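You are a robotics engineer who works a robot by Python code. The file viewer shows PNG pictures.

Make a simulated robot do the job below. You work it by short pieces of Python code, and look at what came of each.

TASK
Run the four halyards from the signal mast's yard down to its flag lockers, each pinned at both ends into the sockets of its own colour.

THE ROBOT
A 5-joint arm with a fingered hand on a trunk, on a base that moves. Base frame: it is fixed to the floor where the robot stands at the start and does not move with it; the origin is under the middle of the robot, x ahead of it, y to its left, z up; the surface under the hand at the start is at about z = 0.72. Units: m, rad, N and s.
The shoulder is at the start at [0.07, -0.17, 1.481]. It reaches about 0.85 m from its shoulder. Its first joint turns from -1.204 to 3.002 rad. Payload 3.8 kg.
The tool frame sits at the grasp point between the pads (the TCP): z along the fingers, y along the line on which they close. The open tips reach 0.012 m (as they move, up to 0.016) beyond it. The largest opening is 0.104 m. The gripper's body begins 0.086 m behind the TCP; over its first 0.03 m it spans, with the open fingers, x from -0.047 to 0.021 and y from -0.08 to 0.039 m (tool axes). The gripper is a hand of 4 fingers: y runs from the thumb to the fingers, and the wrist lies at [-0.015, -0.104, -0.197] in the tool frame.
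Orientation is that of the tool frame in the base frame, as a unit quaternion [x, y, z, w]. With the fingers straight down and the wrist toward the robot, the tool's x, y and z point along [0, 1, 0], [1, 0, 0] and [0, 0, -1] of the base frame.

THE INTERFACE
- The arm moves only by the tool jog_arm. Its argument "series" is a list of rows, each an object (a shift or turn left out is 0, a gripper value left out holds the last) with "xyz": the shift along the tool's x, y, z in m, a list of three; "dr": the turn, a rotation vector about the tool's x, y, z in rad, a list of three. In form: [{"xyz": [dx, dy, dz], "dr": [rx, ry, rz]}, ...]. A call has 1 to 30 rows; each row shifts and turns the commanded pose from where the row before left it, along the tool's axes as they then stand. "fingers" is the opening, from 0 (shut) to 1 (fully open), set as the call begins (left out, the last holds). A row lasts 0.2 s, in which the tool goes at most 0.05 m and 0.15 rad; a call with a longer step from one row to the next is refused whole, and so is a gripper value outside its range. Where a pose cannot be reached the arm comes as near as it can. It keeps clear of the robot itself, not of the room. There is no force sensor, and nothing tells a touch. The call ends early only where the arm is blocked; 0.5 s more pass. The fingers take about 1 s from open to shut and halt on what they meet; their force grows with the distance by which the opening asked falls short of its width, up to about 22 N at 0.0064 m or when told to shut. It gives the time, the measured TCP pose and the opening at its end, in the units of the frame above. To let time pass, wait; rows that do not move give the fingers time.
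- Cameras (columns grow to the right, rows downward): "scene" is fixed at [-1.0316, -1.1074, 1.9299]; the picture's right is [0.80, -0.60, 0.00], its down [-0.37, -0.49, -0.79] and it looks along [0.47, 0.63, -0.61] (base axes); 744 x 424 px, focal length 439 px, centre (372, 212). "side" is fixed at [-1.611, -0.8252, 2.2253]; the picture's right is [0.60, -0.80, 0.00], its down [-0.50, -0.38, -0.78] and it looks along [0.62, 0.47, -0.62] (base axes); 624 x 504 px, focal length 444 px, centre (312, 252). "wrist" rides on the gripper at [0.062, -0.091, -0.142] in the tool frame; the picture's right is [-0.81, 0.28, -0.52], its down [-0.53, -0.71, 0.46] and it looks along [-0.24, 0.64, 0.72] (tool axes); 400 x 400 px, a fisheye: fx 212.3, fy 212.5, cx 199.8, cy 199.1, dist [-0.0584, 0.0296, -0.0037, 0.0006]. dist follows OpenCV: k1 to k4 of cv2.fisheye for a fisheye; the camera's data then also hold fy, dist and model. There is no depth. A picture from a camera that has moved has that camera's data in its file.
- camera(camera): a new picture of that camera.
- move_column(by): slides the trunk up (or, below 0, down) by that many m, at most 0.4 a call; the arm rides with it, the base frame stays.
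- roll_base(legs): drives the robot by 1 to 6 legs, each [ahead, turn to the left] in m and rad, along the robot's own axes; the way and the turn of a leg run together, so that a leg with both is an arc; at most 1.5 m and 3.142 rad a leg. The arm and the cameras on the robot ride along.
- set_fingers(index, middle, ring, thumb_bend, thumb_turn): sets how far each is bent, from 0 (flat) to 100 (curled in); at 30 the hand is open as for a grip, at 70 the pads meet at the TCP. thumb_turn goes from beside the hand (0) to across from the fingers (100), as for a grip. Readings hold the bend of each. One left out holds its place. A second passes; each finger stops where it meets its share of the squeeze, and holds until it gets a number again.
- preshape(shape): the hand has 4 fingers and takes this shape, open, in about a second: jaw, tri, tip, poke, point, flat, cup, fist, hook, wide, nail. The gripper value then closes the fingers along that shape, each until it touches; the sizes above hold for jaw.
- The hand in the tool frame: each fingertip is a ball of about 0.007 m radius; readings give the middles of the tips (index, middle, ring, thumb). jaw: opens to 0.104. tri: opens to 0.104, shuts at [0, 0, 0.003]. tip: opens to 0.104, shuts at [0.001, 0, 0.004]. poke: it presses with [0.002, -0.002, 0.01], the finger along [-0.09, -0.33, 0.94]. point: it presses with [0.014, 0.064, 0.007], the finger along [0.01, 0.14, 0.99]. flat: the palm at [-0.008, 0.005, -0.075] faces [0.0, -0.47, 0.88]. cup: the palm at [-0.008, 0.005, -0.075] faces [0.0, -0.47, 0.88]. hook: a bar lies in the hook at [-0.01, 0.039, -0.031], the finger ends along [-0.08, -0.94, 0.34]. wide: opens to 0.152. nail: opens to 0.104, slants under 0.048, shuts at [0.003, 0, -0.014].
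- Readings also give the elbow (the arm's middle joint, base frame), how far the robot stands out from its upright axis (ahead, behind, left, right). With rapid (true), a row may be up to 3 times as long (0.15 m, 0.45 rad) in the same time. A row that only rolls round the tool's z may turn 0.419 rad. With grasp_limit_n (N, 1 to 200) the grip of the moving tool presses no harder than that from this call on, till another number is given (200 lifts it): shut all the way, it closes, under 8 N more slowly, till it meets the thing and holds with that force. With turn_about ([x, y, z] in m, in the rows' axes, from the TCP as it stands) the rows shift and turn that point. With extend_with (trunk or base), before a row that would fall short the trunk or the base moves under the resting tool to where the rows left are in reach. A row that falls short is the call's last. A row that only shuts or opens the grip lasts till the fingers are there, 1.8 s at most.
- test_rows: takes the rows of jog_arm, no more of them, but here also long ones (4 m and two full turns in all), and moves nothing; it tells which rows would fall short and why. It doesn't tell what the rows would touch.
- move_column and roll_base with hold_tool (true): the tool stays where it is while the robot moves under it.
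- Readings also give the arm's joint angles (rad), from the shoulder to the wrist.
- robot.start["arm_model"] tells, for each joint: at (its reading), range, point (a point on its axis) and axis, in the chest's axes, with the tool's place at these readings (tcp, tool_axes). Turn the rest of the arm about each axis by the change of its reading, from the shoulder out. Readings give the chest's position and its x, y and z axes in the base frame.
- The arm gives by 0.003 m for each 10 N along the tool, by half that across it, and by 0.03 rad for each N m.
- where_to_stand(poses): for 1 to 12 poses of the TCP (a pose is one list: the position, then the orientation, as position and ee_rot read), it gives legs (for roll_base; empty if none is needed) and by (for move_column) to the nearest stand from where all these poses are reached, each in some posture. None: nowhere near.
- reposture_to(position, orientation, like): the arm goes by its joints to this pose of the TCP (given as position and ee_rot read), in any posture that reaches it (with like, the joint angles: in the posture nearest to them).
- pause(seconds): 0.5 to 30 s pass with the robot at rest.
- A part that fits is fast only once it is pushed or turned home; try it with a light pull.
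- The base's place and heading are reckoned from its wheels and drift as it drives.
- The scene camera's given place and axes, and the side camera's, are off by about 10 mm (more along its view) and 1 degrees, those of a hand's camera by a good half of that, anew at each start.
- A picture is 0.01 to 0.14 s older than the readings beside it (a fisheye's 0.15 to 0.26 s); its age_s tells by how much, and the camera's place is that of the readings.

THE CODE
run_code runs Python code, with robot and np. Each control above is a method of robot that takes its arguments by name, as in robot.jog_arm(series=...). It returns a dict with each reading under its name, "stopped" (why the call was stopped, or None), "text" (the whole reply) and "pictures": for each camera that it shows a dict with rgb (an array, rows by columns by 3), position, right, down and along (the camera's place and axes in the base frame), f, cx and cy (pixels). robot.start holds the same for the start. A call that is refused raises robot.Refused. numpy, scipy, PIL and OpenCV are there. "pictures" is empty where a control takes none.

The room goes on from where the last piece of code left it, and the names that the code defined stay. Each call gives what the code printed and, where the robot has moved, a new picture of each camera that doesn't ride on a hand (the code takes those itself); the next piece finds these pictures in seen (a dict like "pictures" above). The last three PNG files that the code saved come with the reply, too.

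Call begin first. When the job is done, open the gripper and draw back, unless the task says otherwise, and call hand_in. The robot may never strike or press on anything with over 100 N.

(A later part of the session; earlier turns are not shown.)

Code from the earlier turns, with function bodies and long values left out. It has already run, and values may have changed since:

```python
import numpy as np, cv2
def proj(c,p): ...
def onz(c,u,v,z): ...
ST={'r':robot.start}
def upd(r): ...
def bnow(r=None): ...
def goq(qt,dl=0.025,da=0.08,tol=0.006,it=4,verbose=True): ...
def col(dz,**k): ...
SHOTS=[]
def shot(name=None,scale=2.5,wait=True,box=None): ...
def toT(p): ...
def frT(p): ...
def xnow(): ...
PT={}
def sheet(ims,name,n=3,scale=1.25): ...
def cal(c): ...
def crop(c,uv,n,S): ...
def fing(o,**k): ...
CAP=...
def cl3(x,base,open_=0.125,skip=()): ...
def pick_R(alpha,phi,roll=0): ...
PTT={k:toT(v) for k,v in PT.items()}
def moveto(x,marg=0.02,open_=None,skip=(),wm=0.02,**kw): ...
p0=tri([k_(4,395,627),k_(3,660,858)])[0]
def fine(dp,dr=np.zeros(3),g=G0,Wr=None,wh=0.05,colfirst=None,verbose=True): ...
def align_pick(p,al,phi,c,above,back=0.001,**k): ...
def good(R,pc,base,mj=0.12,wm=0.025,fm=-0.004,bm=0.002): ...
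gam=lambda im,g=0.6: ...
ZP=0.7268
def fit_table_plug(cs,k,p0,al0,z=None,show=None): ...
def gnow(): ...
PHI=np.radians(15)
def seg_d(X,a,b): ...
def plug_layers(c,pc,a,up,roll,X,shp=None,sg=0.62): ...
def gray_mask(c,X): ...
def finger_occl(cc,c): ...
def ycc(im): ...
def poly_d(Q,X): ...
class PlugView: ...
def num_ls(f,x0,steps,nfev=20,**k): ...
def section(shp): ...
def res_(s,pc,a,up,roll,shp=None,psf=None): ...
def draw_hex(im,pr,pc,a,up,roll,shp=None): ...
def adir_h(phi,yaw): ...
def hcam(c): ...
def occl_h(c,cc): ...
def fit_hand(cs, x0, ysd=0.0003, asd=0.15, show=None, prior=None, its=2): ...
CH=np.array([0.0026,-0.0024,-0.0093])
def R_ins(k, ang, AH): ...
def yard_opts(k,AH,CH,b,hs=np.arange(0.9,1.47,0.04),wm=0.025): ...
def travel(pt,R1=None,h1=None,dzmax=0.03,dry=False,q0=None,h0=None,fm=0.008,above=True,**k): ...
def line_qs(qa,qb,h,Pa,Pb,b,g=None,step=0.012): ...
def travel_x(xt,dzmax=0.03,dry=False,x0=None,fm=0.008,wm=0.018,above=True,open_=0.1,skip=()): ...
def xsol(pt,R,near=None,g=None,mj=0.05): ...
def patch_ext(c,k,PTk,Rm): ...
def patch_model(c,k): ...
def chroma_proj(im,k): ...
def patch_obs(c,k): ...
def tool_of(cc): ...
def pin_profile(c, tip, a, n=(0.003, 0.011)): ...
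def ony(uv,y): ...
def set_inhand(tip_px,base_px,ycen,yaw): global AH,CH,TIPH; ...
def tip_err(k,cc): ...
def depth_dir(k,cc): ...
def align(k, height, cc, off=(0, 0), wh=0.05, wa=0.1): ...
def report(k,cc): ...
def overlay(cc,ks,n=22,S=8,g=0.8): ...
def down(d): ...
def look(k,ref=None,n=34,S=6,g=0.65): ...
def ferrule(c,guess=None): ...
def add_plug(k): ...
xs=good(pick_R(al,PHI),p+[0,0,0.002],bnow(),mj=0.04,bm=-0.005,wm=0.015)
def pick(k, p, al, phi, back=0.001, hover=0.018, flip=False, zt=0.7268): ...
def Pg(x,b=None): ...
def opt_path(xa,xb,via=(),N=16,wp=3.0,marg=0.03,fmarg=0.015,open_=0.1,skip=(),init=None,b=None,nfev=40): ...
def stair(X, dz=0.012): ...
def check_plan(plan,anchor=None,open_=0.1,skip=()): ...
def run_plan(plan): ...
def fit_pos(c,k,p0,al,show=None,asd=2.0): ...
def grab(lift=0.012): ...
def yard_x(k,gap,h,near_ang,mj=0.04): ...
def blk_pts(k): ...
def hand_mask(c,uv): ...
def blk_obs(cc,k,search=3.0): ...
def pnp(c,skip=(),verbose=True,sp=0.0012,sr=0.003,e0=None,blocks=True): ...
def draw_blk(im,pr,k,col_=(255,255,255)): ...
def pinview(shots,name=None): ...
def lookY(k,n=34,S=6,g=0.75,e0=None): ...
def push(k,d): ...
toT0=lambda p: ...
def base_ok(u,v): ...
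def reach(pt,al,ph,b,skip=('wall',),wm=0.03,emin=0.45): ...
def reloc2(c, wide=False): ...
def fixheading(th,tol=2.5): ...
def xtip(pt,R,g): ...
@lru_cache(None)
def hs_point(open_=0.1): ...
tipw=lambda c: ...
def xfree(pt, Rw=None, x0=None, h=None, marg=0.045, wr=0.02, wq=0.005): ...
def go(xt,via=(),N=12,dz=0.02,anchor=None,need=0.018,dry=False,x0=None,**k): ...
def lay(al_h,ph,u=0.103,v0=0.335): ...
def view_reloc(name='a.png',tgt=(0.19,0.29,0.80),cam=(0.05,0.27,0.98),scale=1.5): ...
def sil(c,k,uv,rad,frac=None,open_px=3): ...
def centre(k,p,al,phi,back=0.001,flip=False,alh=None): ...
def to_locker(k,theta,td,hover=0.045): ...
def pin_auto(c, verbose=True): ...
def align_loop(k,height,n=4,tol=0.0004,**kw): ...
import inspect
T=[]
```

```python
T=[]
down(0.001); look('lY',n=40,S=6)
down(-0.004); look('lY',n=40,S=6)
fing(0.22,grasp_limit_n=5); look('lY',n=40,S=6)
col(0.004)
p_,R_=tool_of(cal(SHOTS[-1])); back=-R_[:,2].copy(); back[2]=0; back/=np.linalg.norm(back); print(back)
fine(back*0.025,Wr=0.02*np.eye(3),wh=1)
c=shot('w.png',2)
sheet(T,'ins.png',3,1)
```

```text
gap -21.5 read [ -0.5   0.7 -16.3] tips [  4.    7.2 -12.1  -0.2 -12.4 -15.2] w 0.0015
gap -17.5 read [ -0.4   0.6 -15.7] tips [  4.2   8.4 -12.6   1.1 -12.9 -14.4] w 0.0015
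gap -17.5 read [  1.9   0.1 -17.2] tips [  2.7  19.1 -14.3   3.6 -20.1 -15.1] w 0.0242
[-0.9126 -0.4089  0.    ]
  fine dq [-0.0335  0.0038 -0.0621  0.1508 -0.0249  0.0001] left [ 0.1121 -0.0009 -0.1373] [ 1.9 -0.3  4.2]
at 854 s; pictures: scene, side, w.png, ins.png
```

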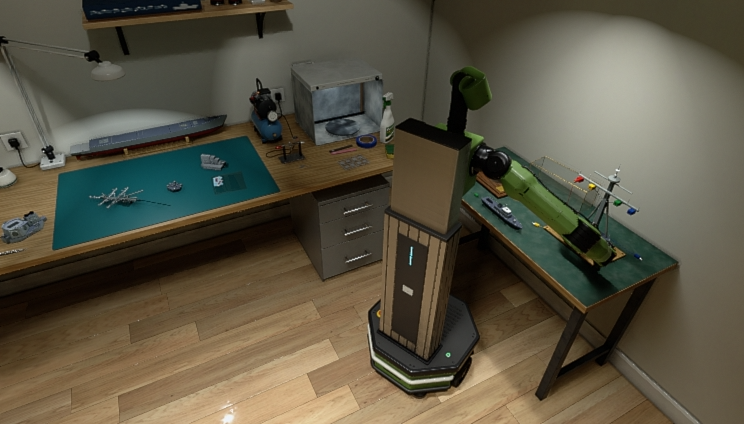

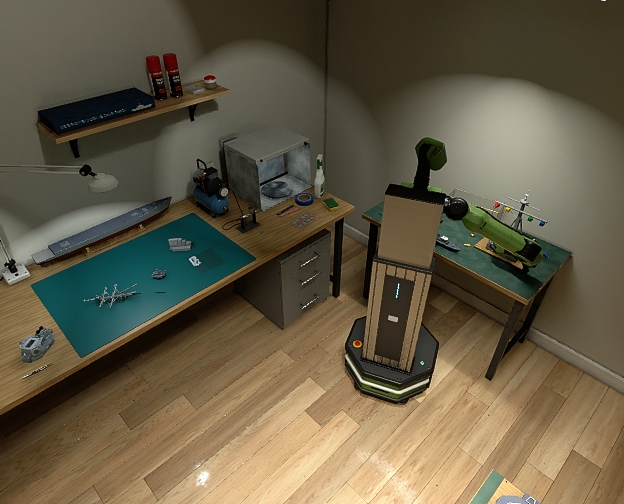

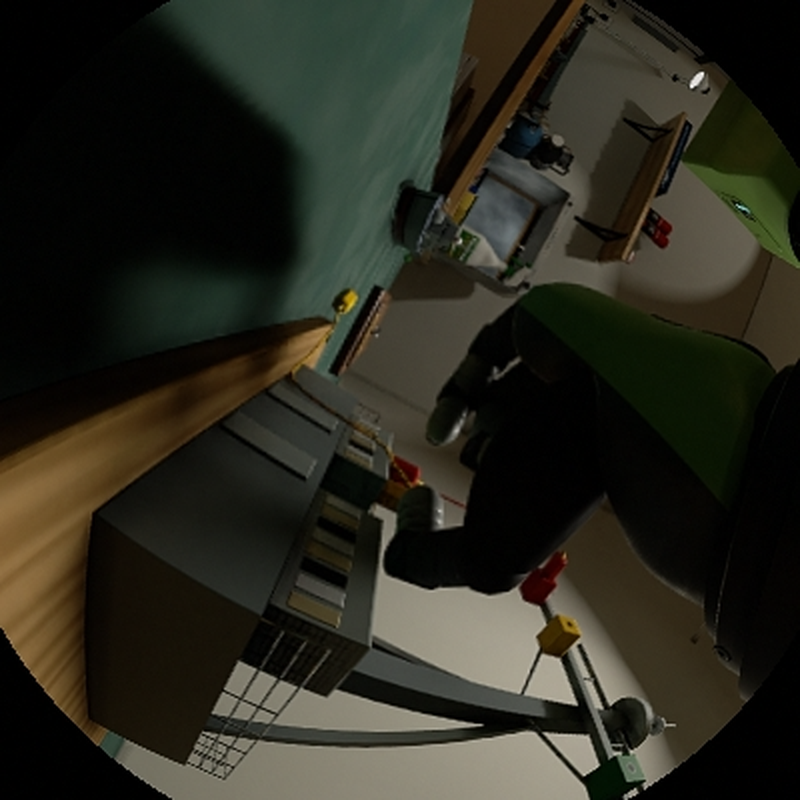

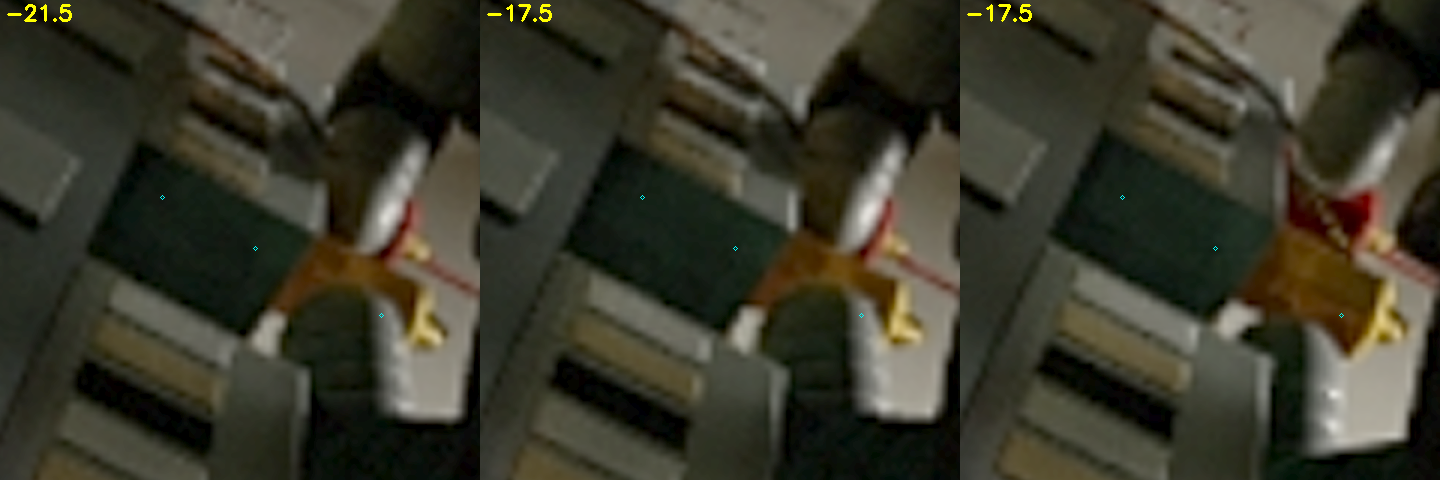

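```python
col(0.05); add_plug('lY')
c=shot('w.png',2); cc=pnp(c)
T=[]
im,pr=crop(cc,proj(cc,PT['lY']+[0,0,0.008]),40,10); im=gam(im,0.65)
for k in ('lY','lR'):
    for z in (0,0.02): cv2.circle(im,tuple(pr(PT[k]+[0,0,z]).astype(int)),3,(0,255,255))
T.append(im); sheet(T,'ins.png',1,1)
```

```text
pnp [('yYh', [0.1, 0.2]), ('yGh', [0.0, -0.1]), ('lGp', [-0.9, 0.7]), ('lBp', [0.1, -1.1])] {'yY': 4} edge rms 0.14 e [-0.2  1.6 -0.5  1.6 -2.8 -3.9  0.1]
at 856 s; pictures: scene, side, w.png, ins.png
```

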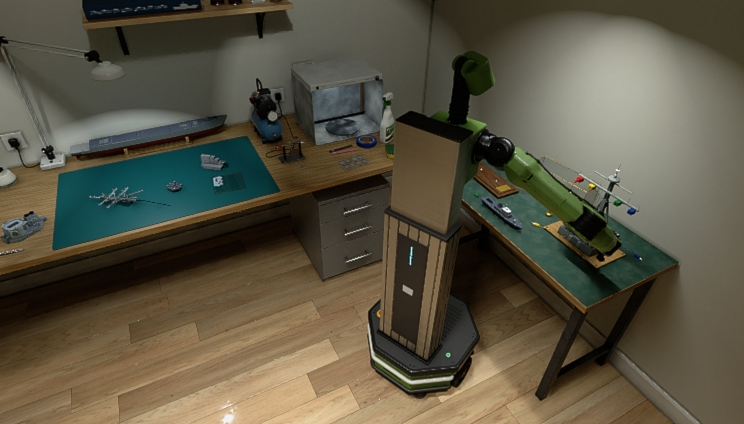

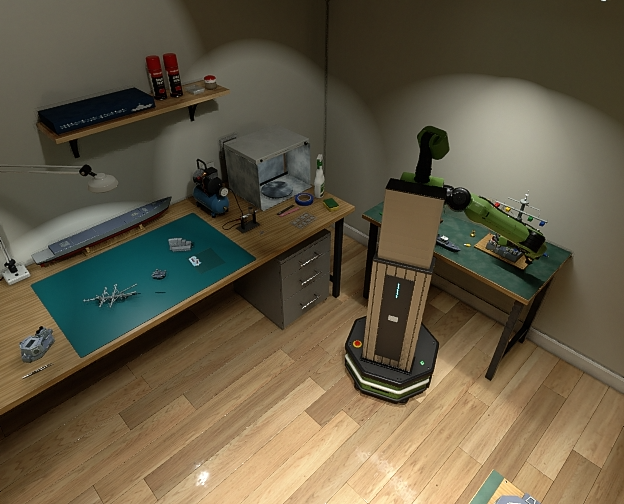

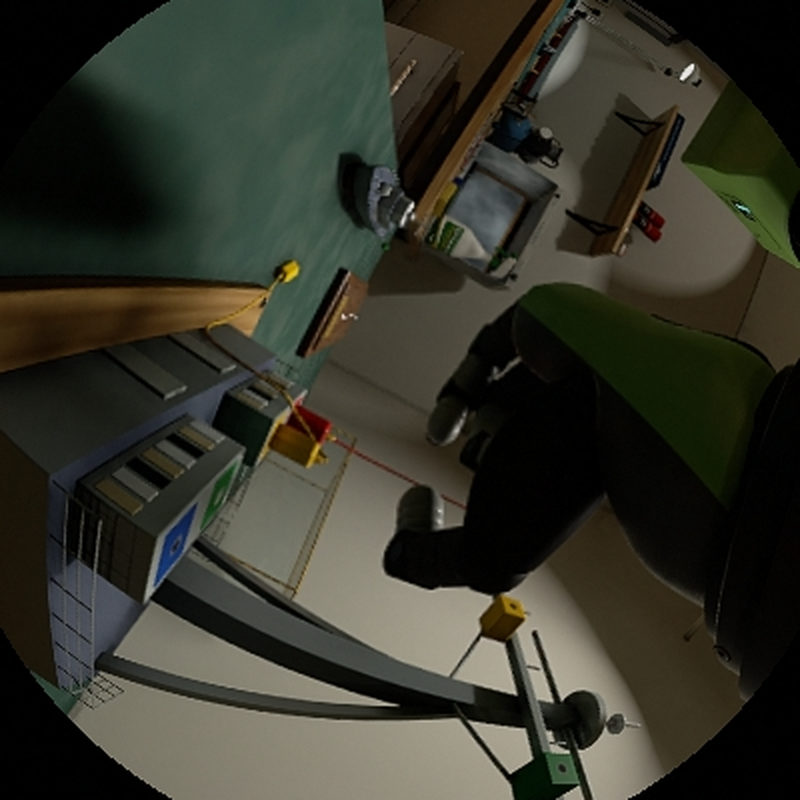

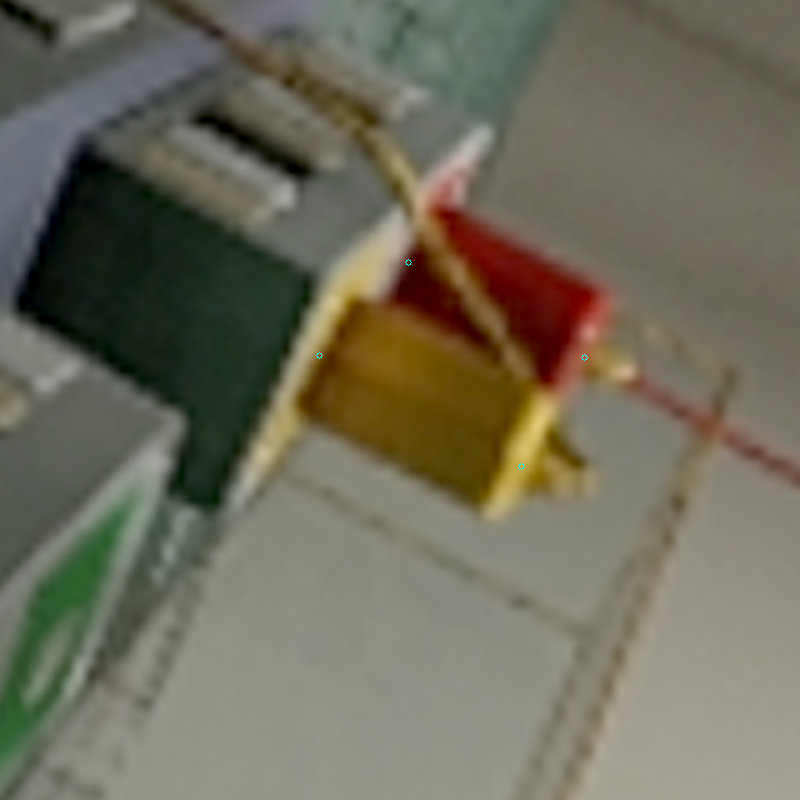

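```python
p0=onz(cc,np.array([289,271])/2,ZP) if True else None
print(toT(p0))
col(0.06)
xs=good(pick_R(112,PHI),np.r_[p0[:2],0.729],bnow(),mj=0.04,bm=-0.005,wm=0.015); print(xs)
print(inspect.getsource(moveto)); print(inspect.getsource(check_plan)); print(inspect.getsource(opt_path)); print(CAP.keys())
```

```text
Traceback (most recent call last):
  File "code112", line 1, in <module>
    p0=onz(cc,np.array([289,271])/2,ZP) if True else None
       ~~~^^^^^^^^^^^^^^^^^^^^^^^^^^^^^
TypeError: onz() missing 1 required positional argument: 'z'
at 856 s; pictures: none, as the robot has not moved
```

```python
p0=onz(cc,289/2,271/2,ZP)
print(toT(p0))
col(0.06)
xs=good(pick_R(112,PHI),np.r_[p0[:2],0.729],bnow(),mj=0.04,bm=-0.005,wm=0.015); print(xs)
print(CAP.keys())
```

```text
[0.1654 0.4346 0.7269]
[array([-0.8004,  2.0811,  2.2845, -0.5117,  2.2919,  1.0301])]
dict_keys(['mast', 'plat', 'top', 'yard', 'yard2', 'legL', 'legR', 'strL', 'strR', 'plR', 'pyR', 'cordR', 'plY'])
at 857 s; pictures: scene, side
```

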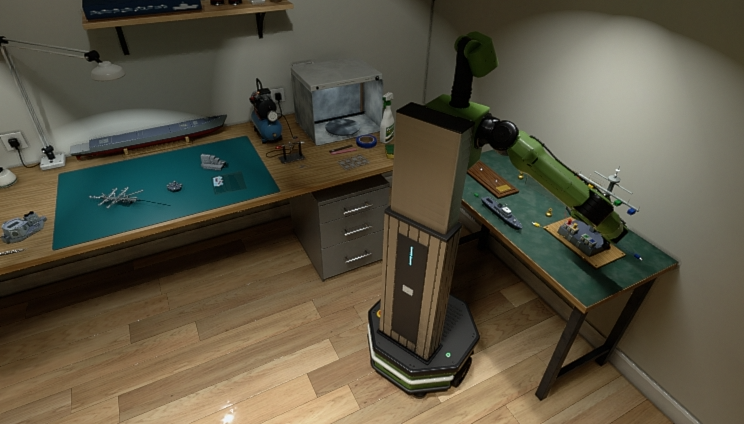

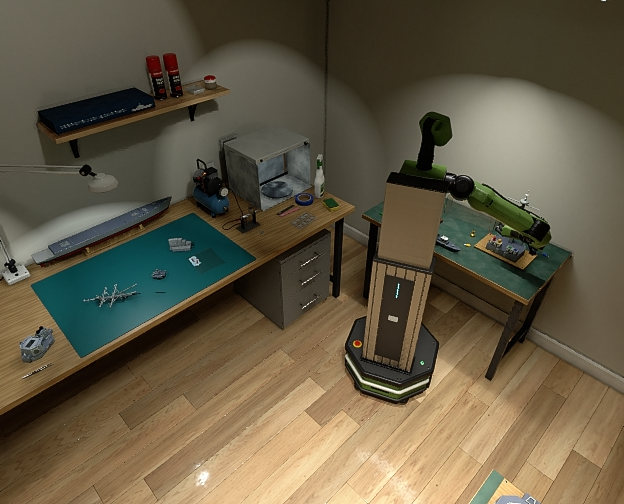

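```python
print(cl3(xs[0],bnow(),0.24), cl3(xnow(),bnow(),0.24))
ok=moveto(xs[0]+[0,0,0,0,0,0.07],marg=0.025); print(ok)
if ok:
    c=shot('w.png',2); cc=cal(c); T=[]; p,al=fit_table_plug([cc],'Y',p0,112,z=ZP,show=T); print(toT(p),al); sheet(T,'fit.png',2,1)
```

```text
(np.float64(0.001838921117874654), np.float64(0.0029931493678563605), np.float64(0.061870025281549924), np.float64(0.2237787363671949)) (np.float64(0.06311665369508651), np.float64(0.0896732317755861), np.float64(0.09972195803861938), np.float64(0.3151027522491609))
True
plug [0.1574 0.4343 0.7269] alpha 140.2 res 0.63
[0.1574 0.4343 0.7269] 140.1509768662544
at 870 s; pictures: scene, side, w.png, fit.png
```

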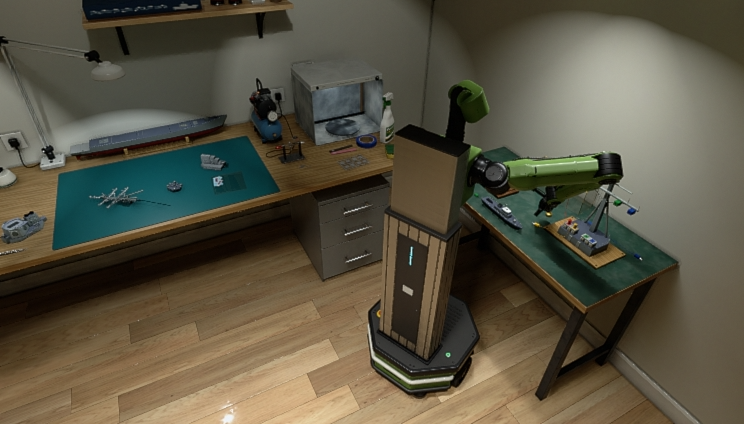

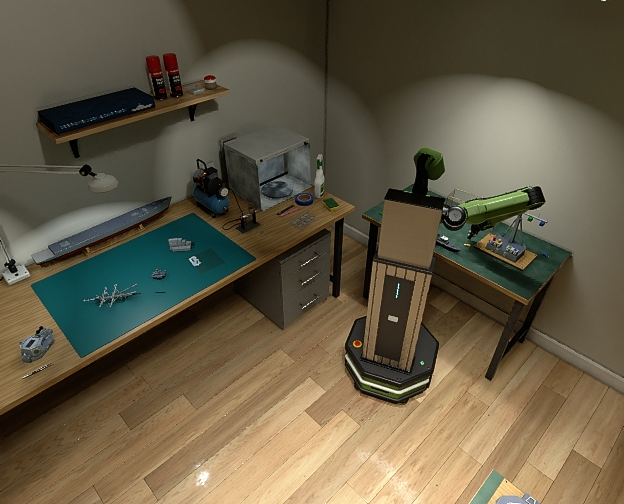

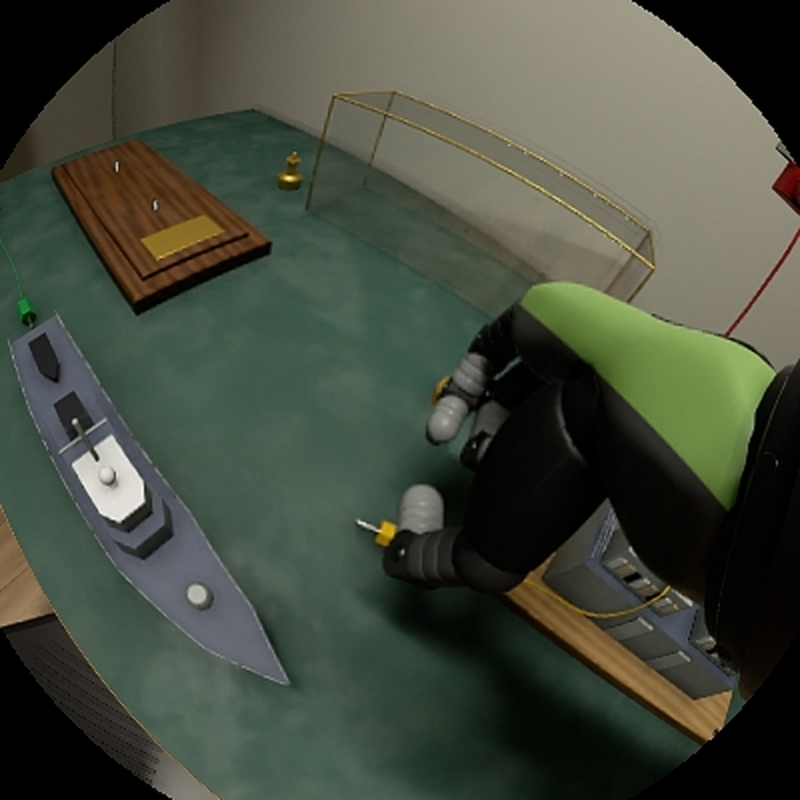

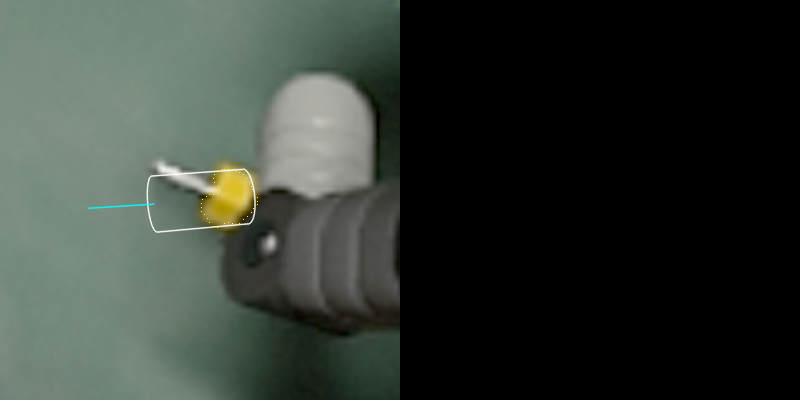

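```python
col(-0.05)
c=shot('w.png',2); cc=cal(c); T=[]; p,al=fit_table_plug([cc],'Y',p0,112,z=ZP,show=T); print(toT(p),al); sheet(T,'fit.png',1,1.5)
```

```text
plug [0.1753 0.4108 0.7269] alpha 137.9 res 0.53
[0.1753 0.4108 0.7269] 137.85845298627476
at 872 s; pictures: scene, side, w.png, fit.png
```

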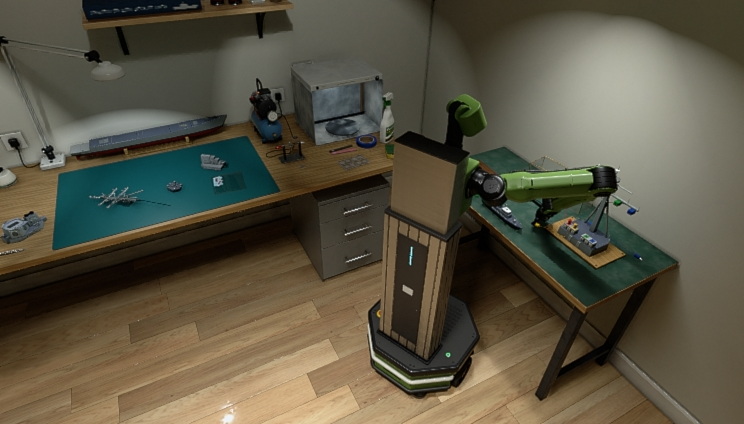

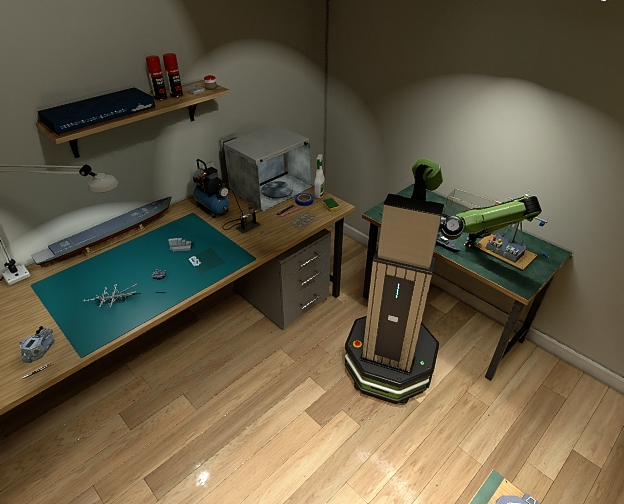

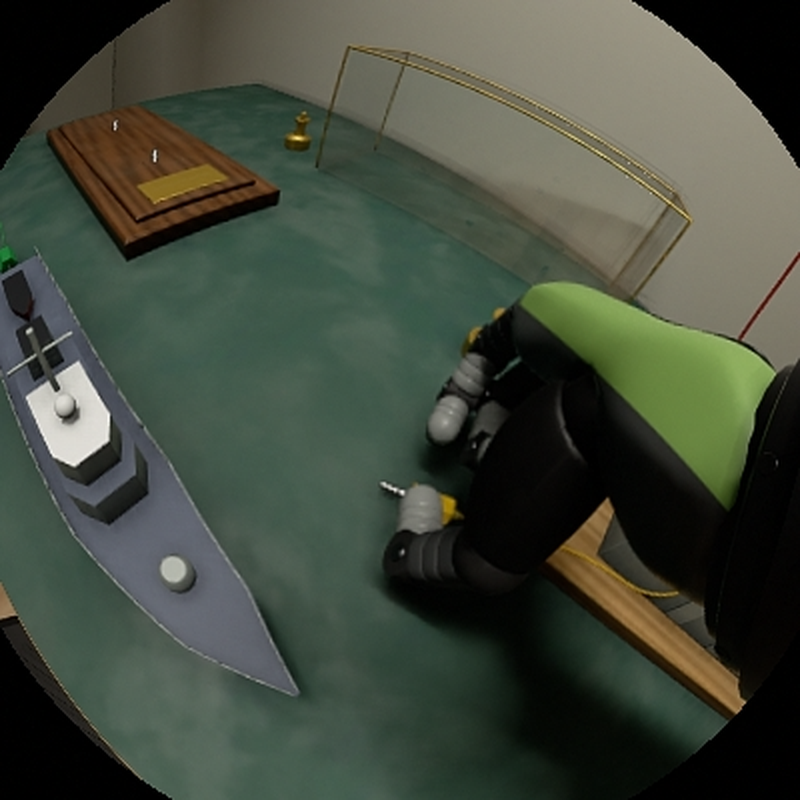

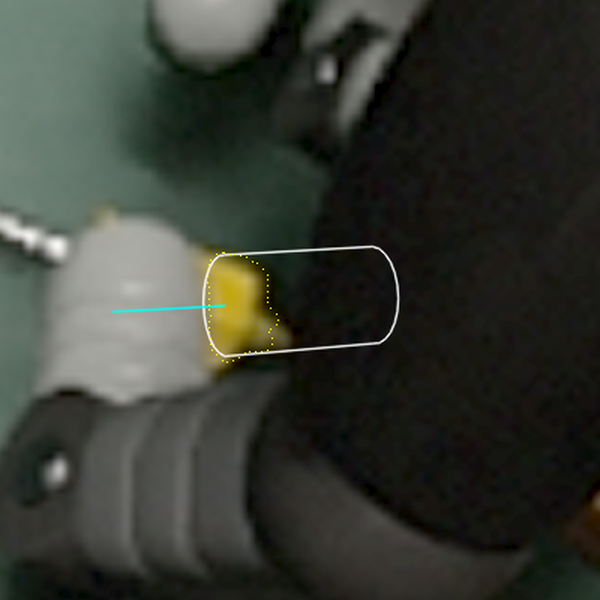

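```python
a_=onz(cc,381/2,484/2,ZP); b_=onz(cc,452/2,510/2,ZP); print(toT(a_),toT(b_),np.linalg.norm(a_-b_))
d_=toT(a_)-toT(b_); al=np.degrees(np.arctan2(d_[1],d_[0])); p=b_+(a_-b_)/np.linalg.norm(a_-b_)*0.0097; print(toT(p),al, gnow())
align_pick(p,al,PHI,c,0.7400,back=0.001)
c=shot('w.png',2); cc=cal(c); T=[]; p,al=fit_table_plug([cc],'Y',p,al,z=ZP,show=T); print(toT(p),al); sheet(T,'fit.png',1,1.5)
```

```text
[0.1553 0.445  0.7269] [0.1687 0.4146 0.7269] 0.03319661472760398
[0.1648 0.4235 0.7269] 113.97794312132253 [0.1664 0.4356 0.7489]
  fine dq [-0.015  -0.0709 -0.0414  0.0534 -0.0949  0.0032] left [ 0.0051  0.0118 -0.008 ] [-0. -0. -0.]
plug [0.1652 0.424  0.7269] alpha 122.4 res 0.78
[0.1652 0.424  0.7269] 122.3995526401816
at 874 s; pictures: scene, side, w.png, fit.png
```

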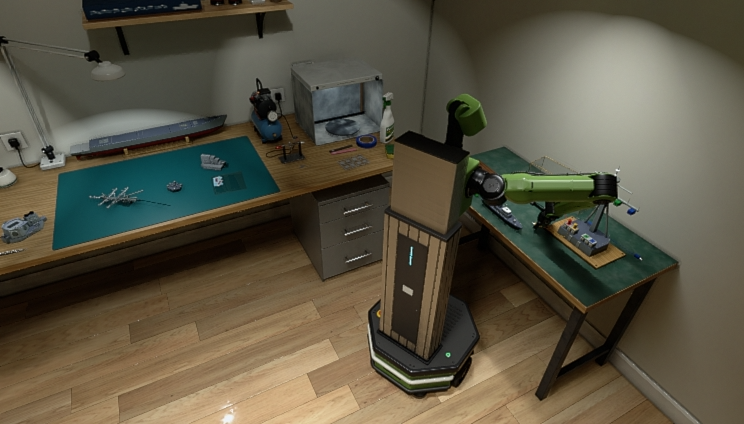

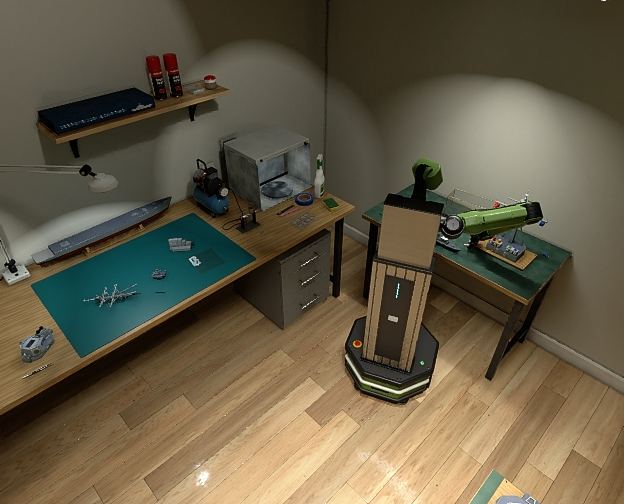

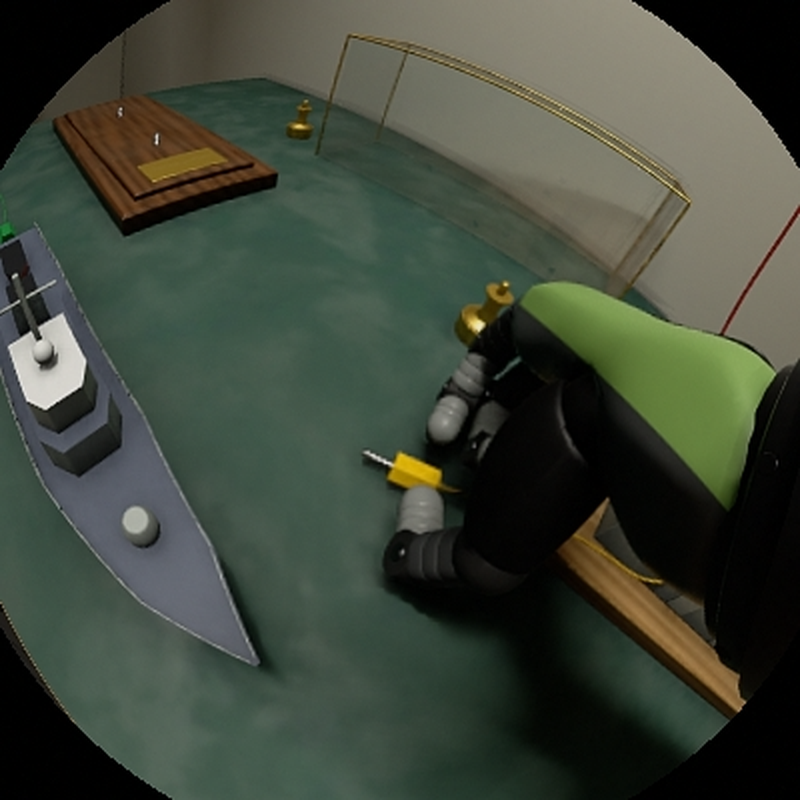

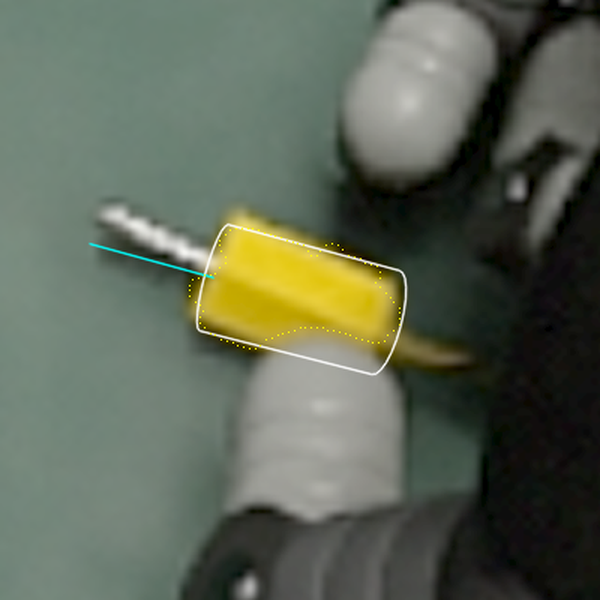

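```python
a_=onz(cc,364/2,452.5/2,ZP); b_=onz(cc,440/2,480/2,ZP); d_=toT(a_)-toT(b_); al=np.degrees(np.arctan2(d_[1],d_[0])); print(al)
T=[]; p,c=centre('Y',p,113,PHI,back=0.001); sheet(T,'fit.png',3,1)
```

```text
116.70313480835252
plug [0.1648 0.4239 0.7269] alpha 116.8 hand minus plug [ 1.5 -1.1 13.1]
plug [0.1639 0.424  0.7269] alpha 117.9 hand minus plug [ 0.7 -0.9 10.3]
at 876 s; pictures: scene, side, fit.png
```

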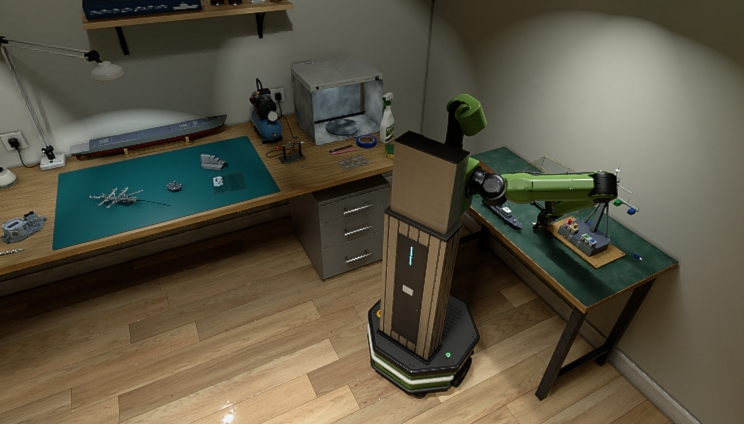

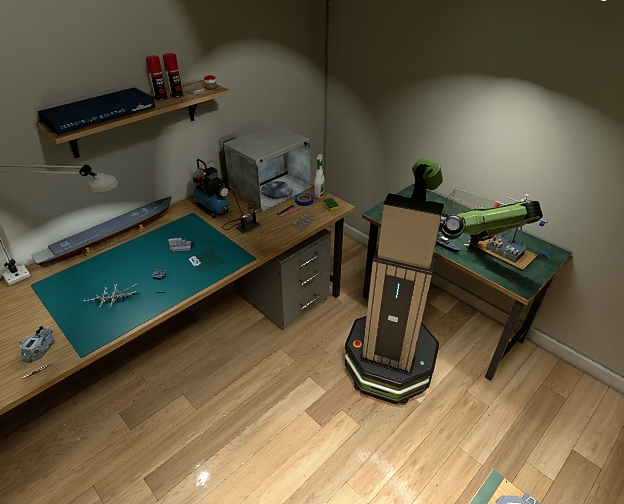

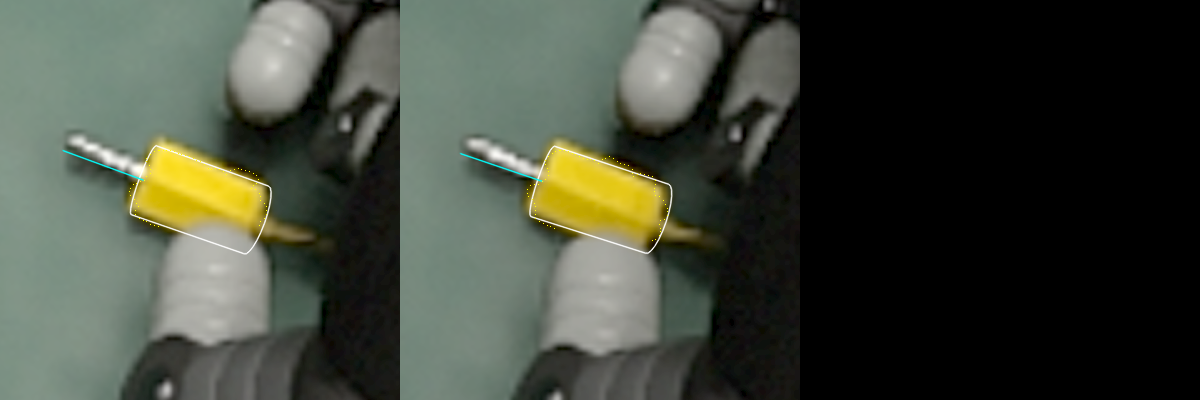

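```python
T=[]; print(grab()); sheet(T,'fit.png',3,1); print(ST['r']['width'])
```

```text
touch w 0.0226 tips [ 0.0032  0.018  -0.0142  0.0023 -0.0192 -0.0146] g [0.1647 0.4225 0.7277] 0.7276 h 1.0417
shut w 0.0091 tips [ 0.0033  0.0106 -0.0136  0.0028 -0.0133 -0.0161] g [0.165  0.4221 0.7273] 0.7272 h 1.0417
up w 0.0056 tips [ 0.0042  0.0086 -0.012   0.0031 -0.0129 -0.0159] g [0.1652 0.4245 0.7456] 0.7456 h 1.0603
True
0.0056
at 882 s; pictures: scene, side, fit.png
```

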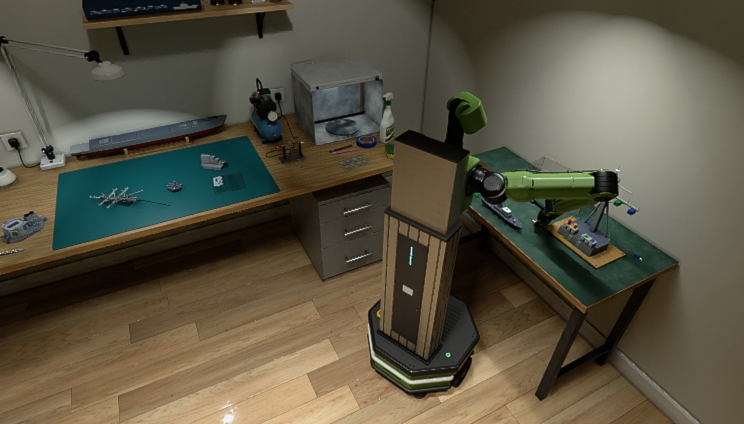

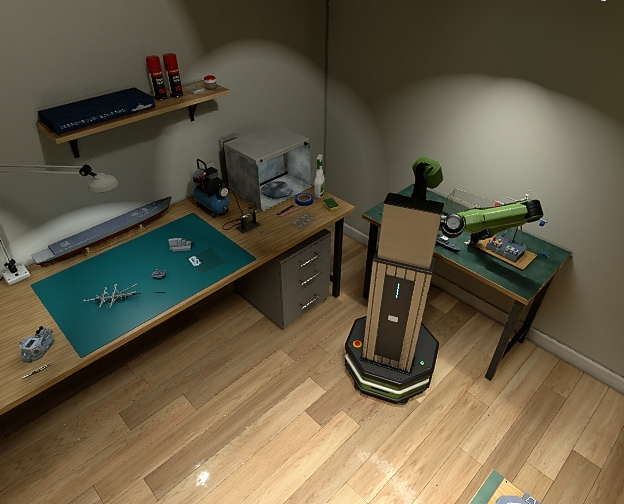

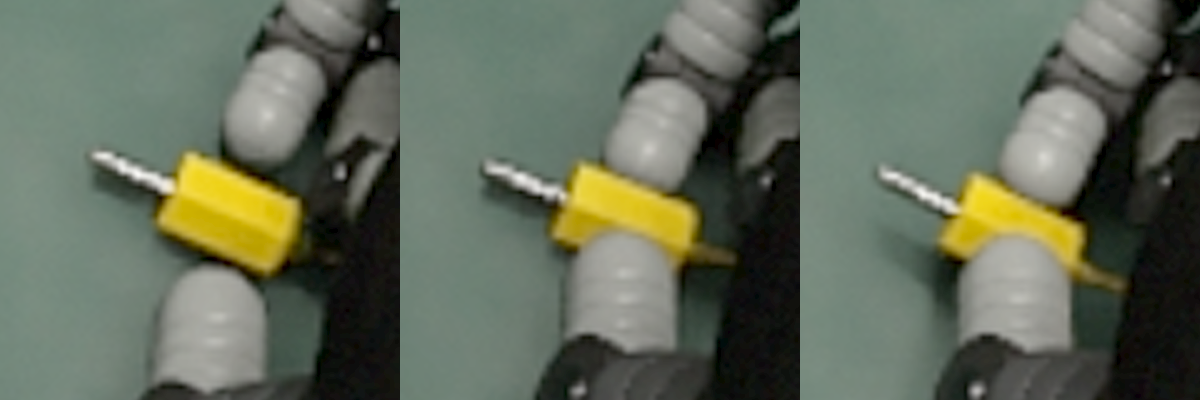

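```python
col(0.08); c=shot(); t0,ax,nr=pinview([c],'pin.png'); print(t0,ax,nr)
AHn=np.array([np.cos(np.radians(13)),0,np.sin(np.radians(13))])
o=yard_opts('yY',AHn,CH,bnow())
for t in o[:12]: print(t[0],t[1],t[2].round(2),np.round(t[3],3))
```

```text
[184.2268 222.384 ] [-0.8783 -0.478 ] [ 0.478  -0.8783]
4.0 13 [ 0.15  0.48  1.63 -1.78  2.03  1.42] [0.003 0.019 0.082 0.152]
4.1 14 [ 0.14  0.45  1.52 -1.65  2.05  1.46] [0.003 0.019 0.078 0.143]
at 884 s; pictures: scene, side, pin.png
```

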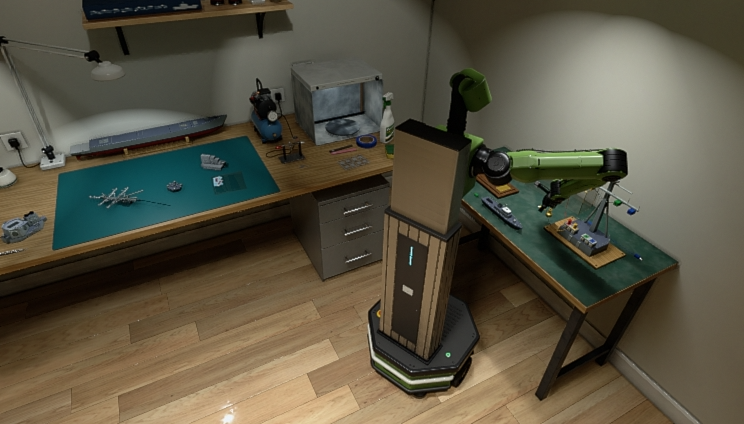

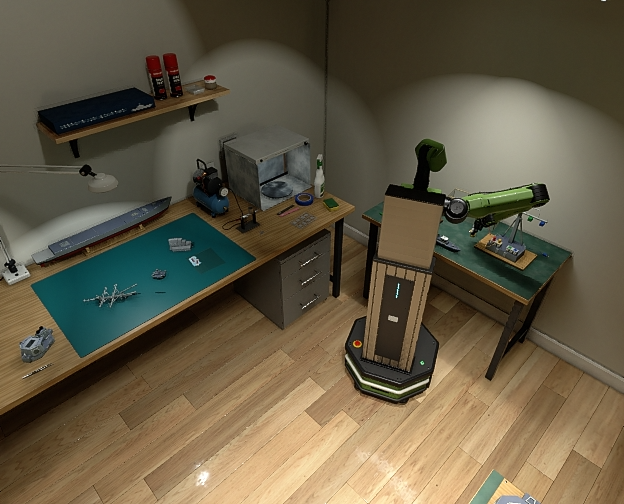

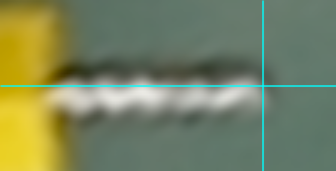

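```python
set_inhand(t0+0.5*ax+0.0*nr,t0-16.5*ax+0.4*nr,-0.0022,1)
xy=yard_x('yY',0.05,1.45,13)[1]; print(xy, cl3(xy,bnow(),0.1))
X=opt_path(xnow(),xy,via=[[0.16,0.36,0.87]],N=18); pl=stair(X); cm,PP=check_plan(pl,PTT['lY']+[0,0,0.025])
print(PP[::max(1,len(PP)//15)].round(3))
```

```text
in hand: tip [25.84 -1.79 -3.89] phi 8.6 yaw 1.0 centre [ 2.6  -2.19 -7.39]
[-0.006   0.454   1.7499 -1.8062  2.0432  1.45  ] (np.float64(0.049823381120914306), np.float64(0.07563816159491257), np.float64(0.09791065422130257), np.float64(0.1430654406212718))
plan: legs 26 clear [0.024 0.015 0.095 0.143] box [0.161 0.313 0.824] [0.194 0.422 0.973] max reach of cord 0.161
[[0.166 0.422 0.827]
 [0.165 0.408 0.846]
 [0.163 0.392 0.836]
 [0.162 0.383 0.848]
 [0.161 0.373 0.863]
 [0.161 0.363 0.884]
 [0.164 0.355 0.872]
 [0.167 0.35  0.894]
 [0.17  0.346 0.912]
 [0.173 0.342 0.899]
 [0.176 0.338 0.916]
 [0.178 0.335 0.935]
 [0.181 0.331 0.921]
 [0.184 0.327 0.939]
 [0.186 0.324 0.957]
 [0.19  0.319 0.945]
 [0.193 0.315 0.966]]
at 884 s; pictures: none, as the robot has not moved
```

```python
print(run_plan(pl)); goq(xy[:5]); fing(0,grasp_limit_n=20); upd(robot.pause(seconds=3))
c=shot('w.png',2); t0,ax,nr=pinview([c],'pin.png'); print(ST['r']['width'],c['tips'][[0,3]]*1000); tp,bp=pin_auto(c)
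```

```text
True
0.0056 [[  3.3   8.6 -13. ]
 [  3.1 -12.9 -15.9]]
pin: end -0.15  w tip -0.34  w base -0.04  scatter 0.50
at 924 s; pictures: scene, side, w.png, pin.png
```

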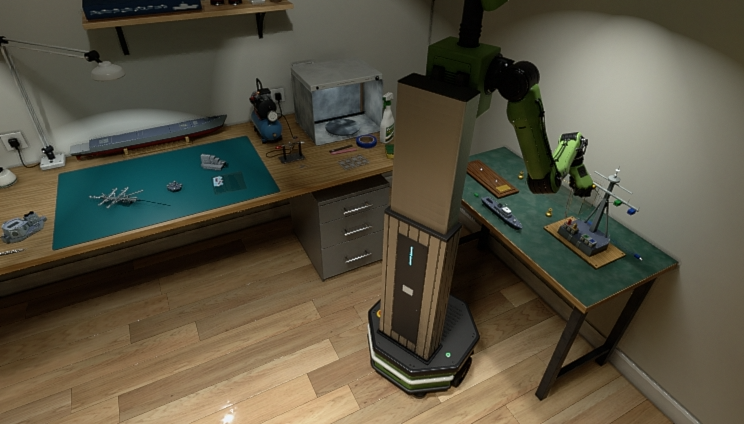

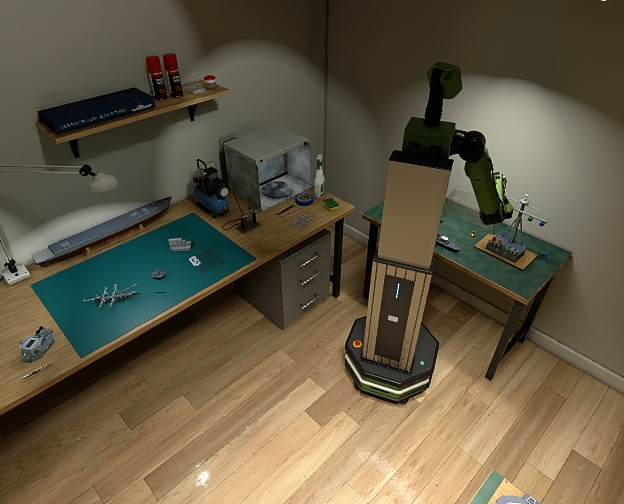

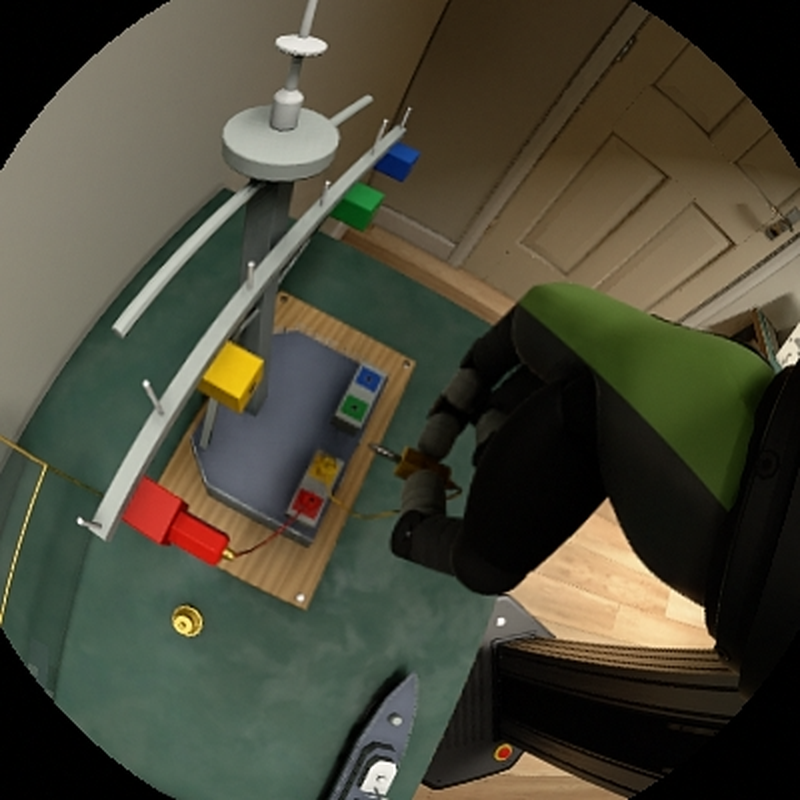

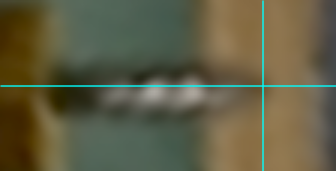

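```python
set_inhand(t0+0.2*ax+0.0*nr,t0-16.5*ax+0.2*nr,-0.0022,2.5)
k='yY'; T=[]; cc=pnp(c); r_=report(k,cc)
for g in (0.025,0.012,0.012):
    align(k,g,cc,wh=3); cc,r_=lookY(k,e0=cc['e'])
sheet(T,'ins.png',3,1)
```

```text
in hand: tip [25.72 -1.17 -2.95] phi 12.2 yaw 2.5 centre [ 2.77 -2.19 -7.91]
 pnp [('lGh', [-0.1, 0.0]), ('lBp', [-0.0, 0.0])] {'yY': 33, 'yG': 26, 'yB': 19} edge rms 0.22 e [-1.6 -2.  -0.4  0.4 -2.6 -5.4  0.2]
 tip: gap 51.1  depth 1.61  across -1.55 mm | tilt depth 3.9 across 0.2 deg
  fine dq [ 0.0283  0.0075 -0.0504  0.0953  0.0003 -0.    ] left [-0.0016 -0.0003  0.0021] [ 1.3 -0.2 -0. ]
 tip: gap 24.6  depth -1.31  across -0.42 mm | tilt depth -0.3 across -0.1 deg
  fine dq [ 0.04   -0.0025 -0.0533  0.0139 -0.0191 -0.    ] left [-0.0014  0.0001  0.0007] [ 0.1 -0.  -0. ]
 tip: gap 12.8  depth 0.71  across 0.41 mm | tilt depth 0.1 across 0.3 deg
  fine dq [ 0.0007  0.0007  0.0007  0.0008  0.0049 -0.    ] left [ 0. -0.  0.] [ 0.1 -0.   0. ]
 tip: gap 11.1  depth -0.24  across 0.14 mm | tilt depth 0.3 across 0.3 deg
at 928 s; pictures: scene, side, ins.png
```

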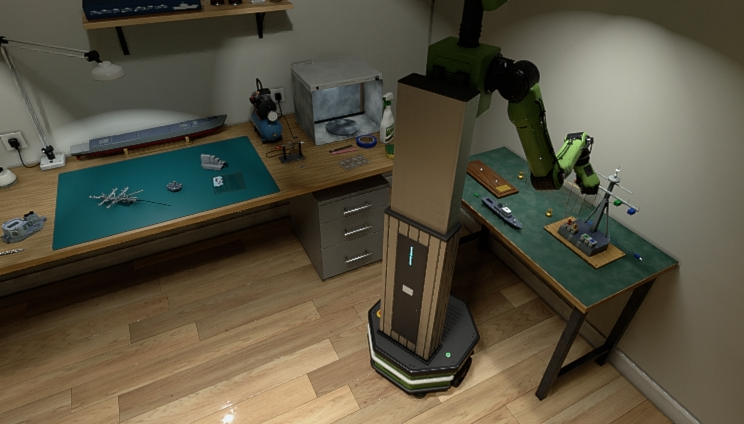

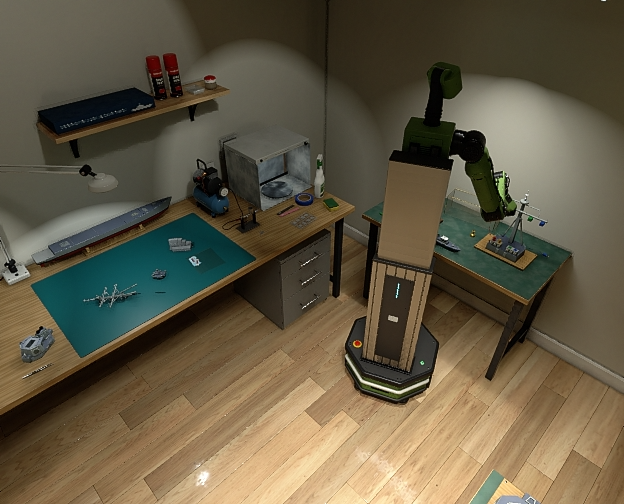

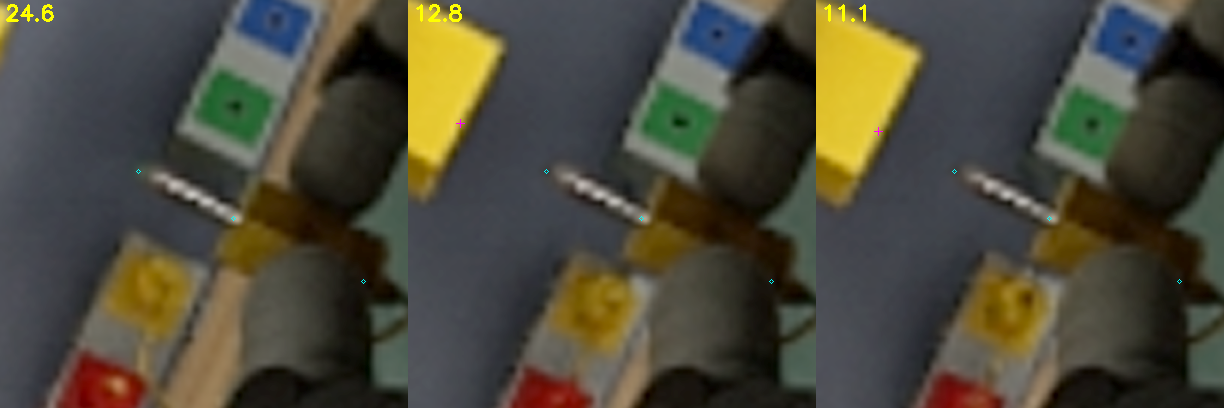

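```python
align(k,0.005,cc,wh=3); T=[]; cc,r_=lookY(k,e0=cc['e'],S=10); sheet(T,'ins.png',1,1)
t0,ax,nr=pinview(SHOTS[-3:],'pin.png')
```

```text
fine dq [ 0.0141  0.     -0.0208  0.0135 -0.0001 -0.    ] left [-0.0006 -0.      0.0004] [ 0.2 -0.   0. ]
 tip: gap 4.7  depth 0.62  across -0.75 mm | tilt depth -0.4 across -0.5 deg
at 929 s; pictures: scene, side, ins.png, pin.png
```

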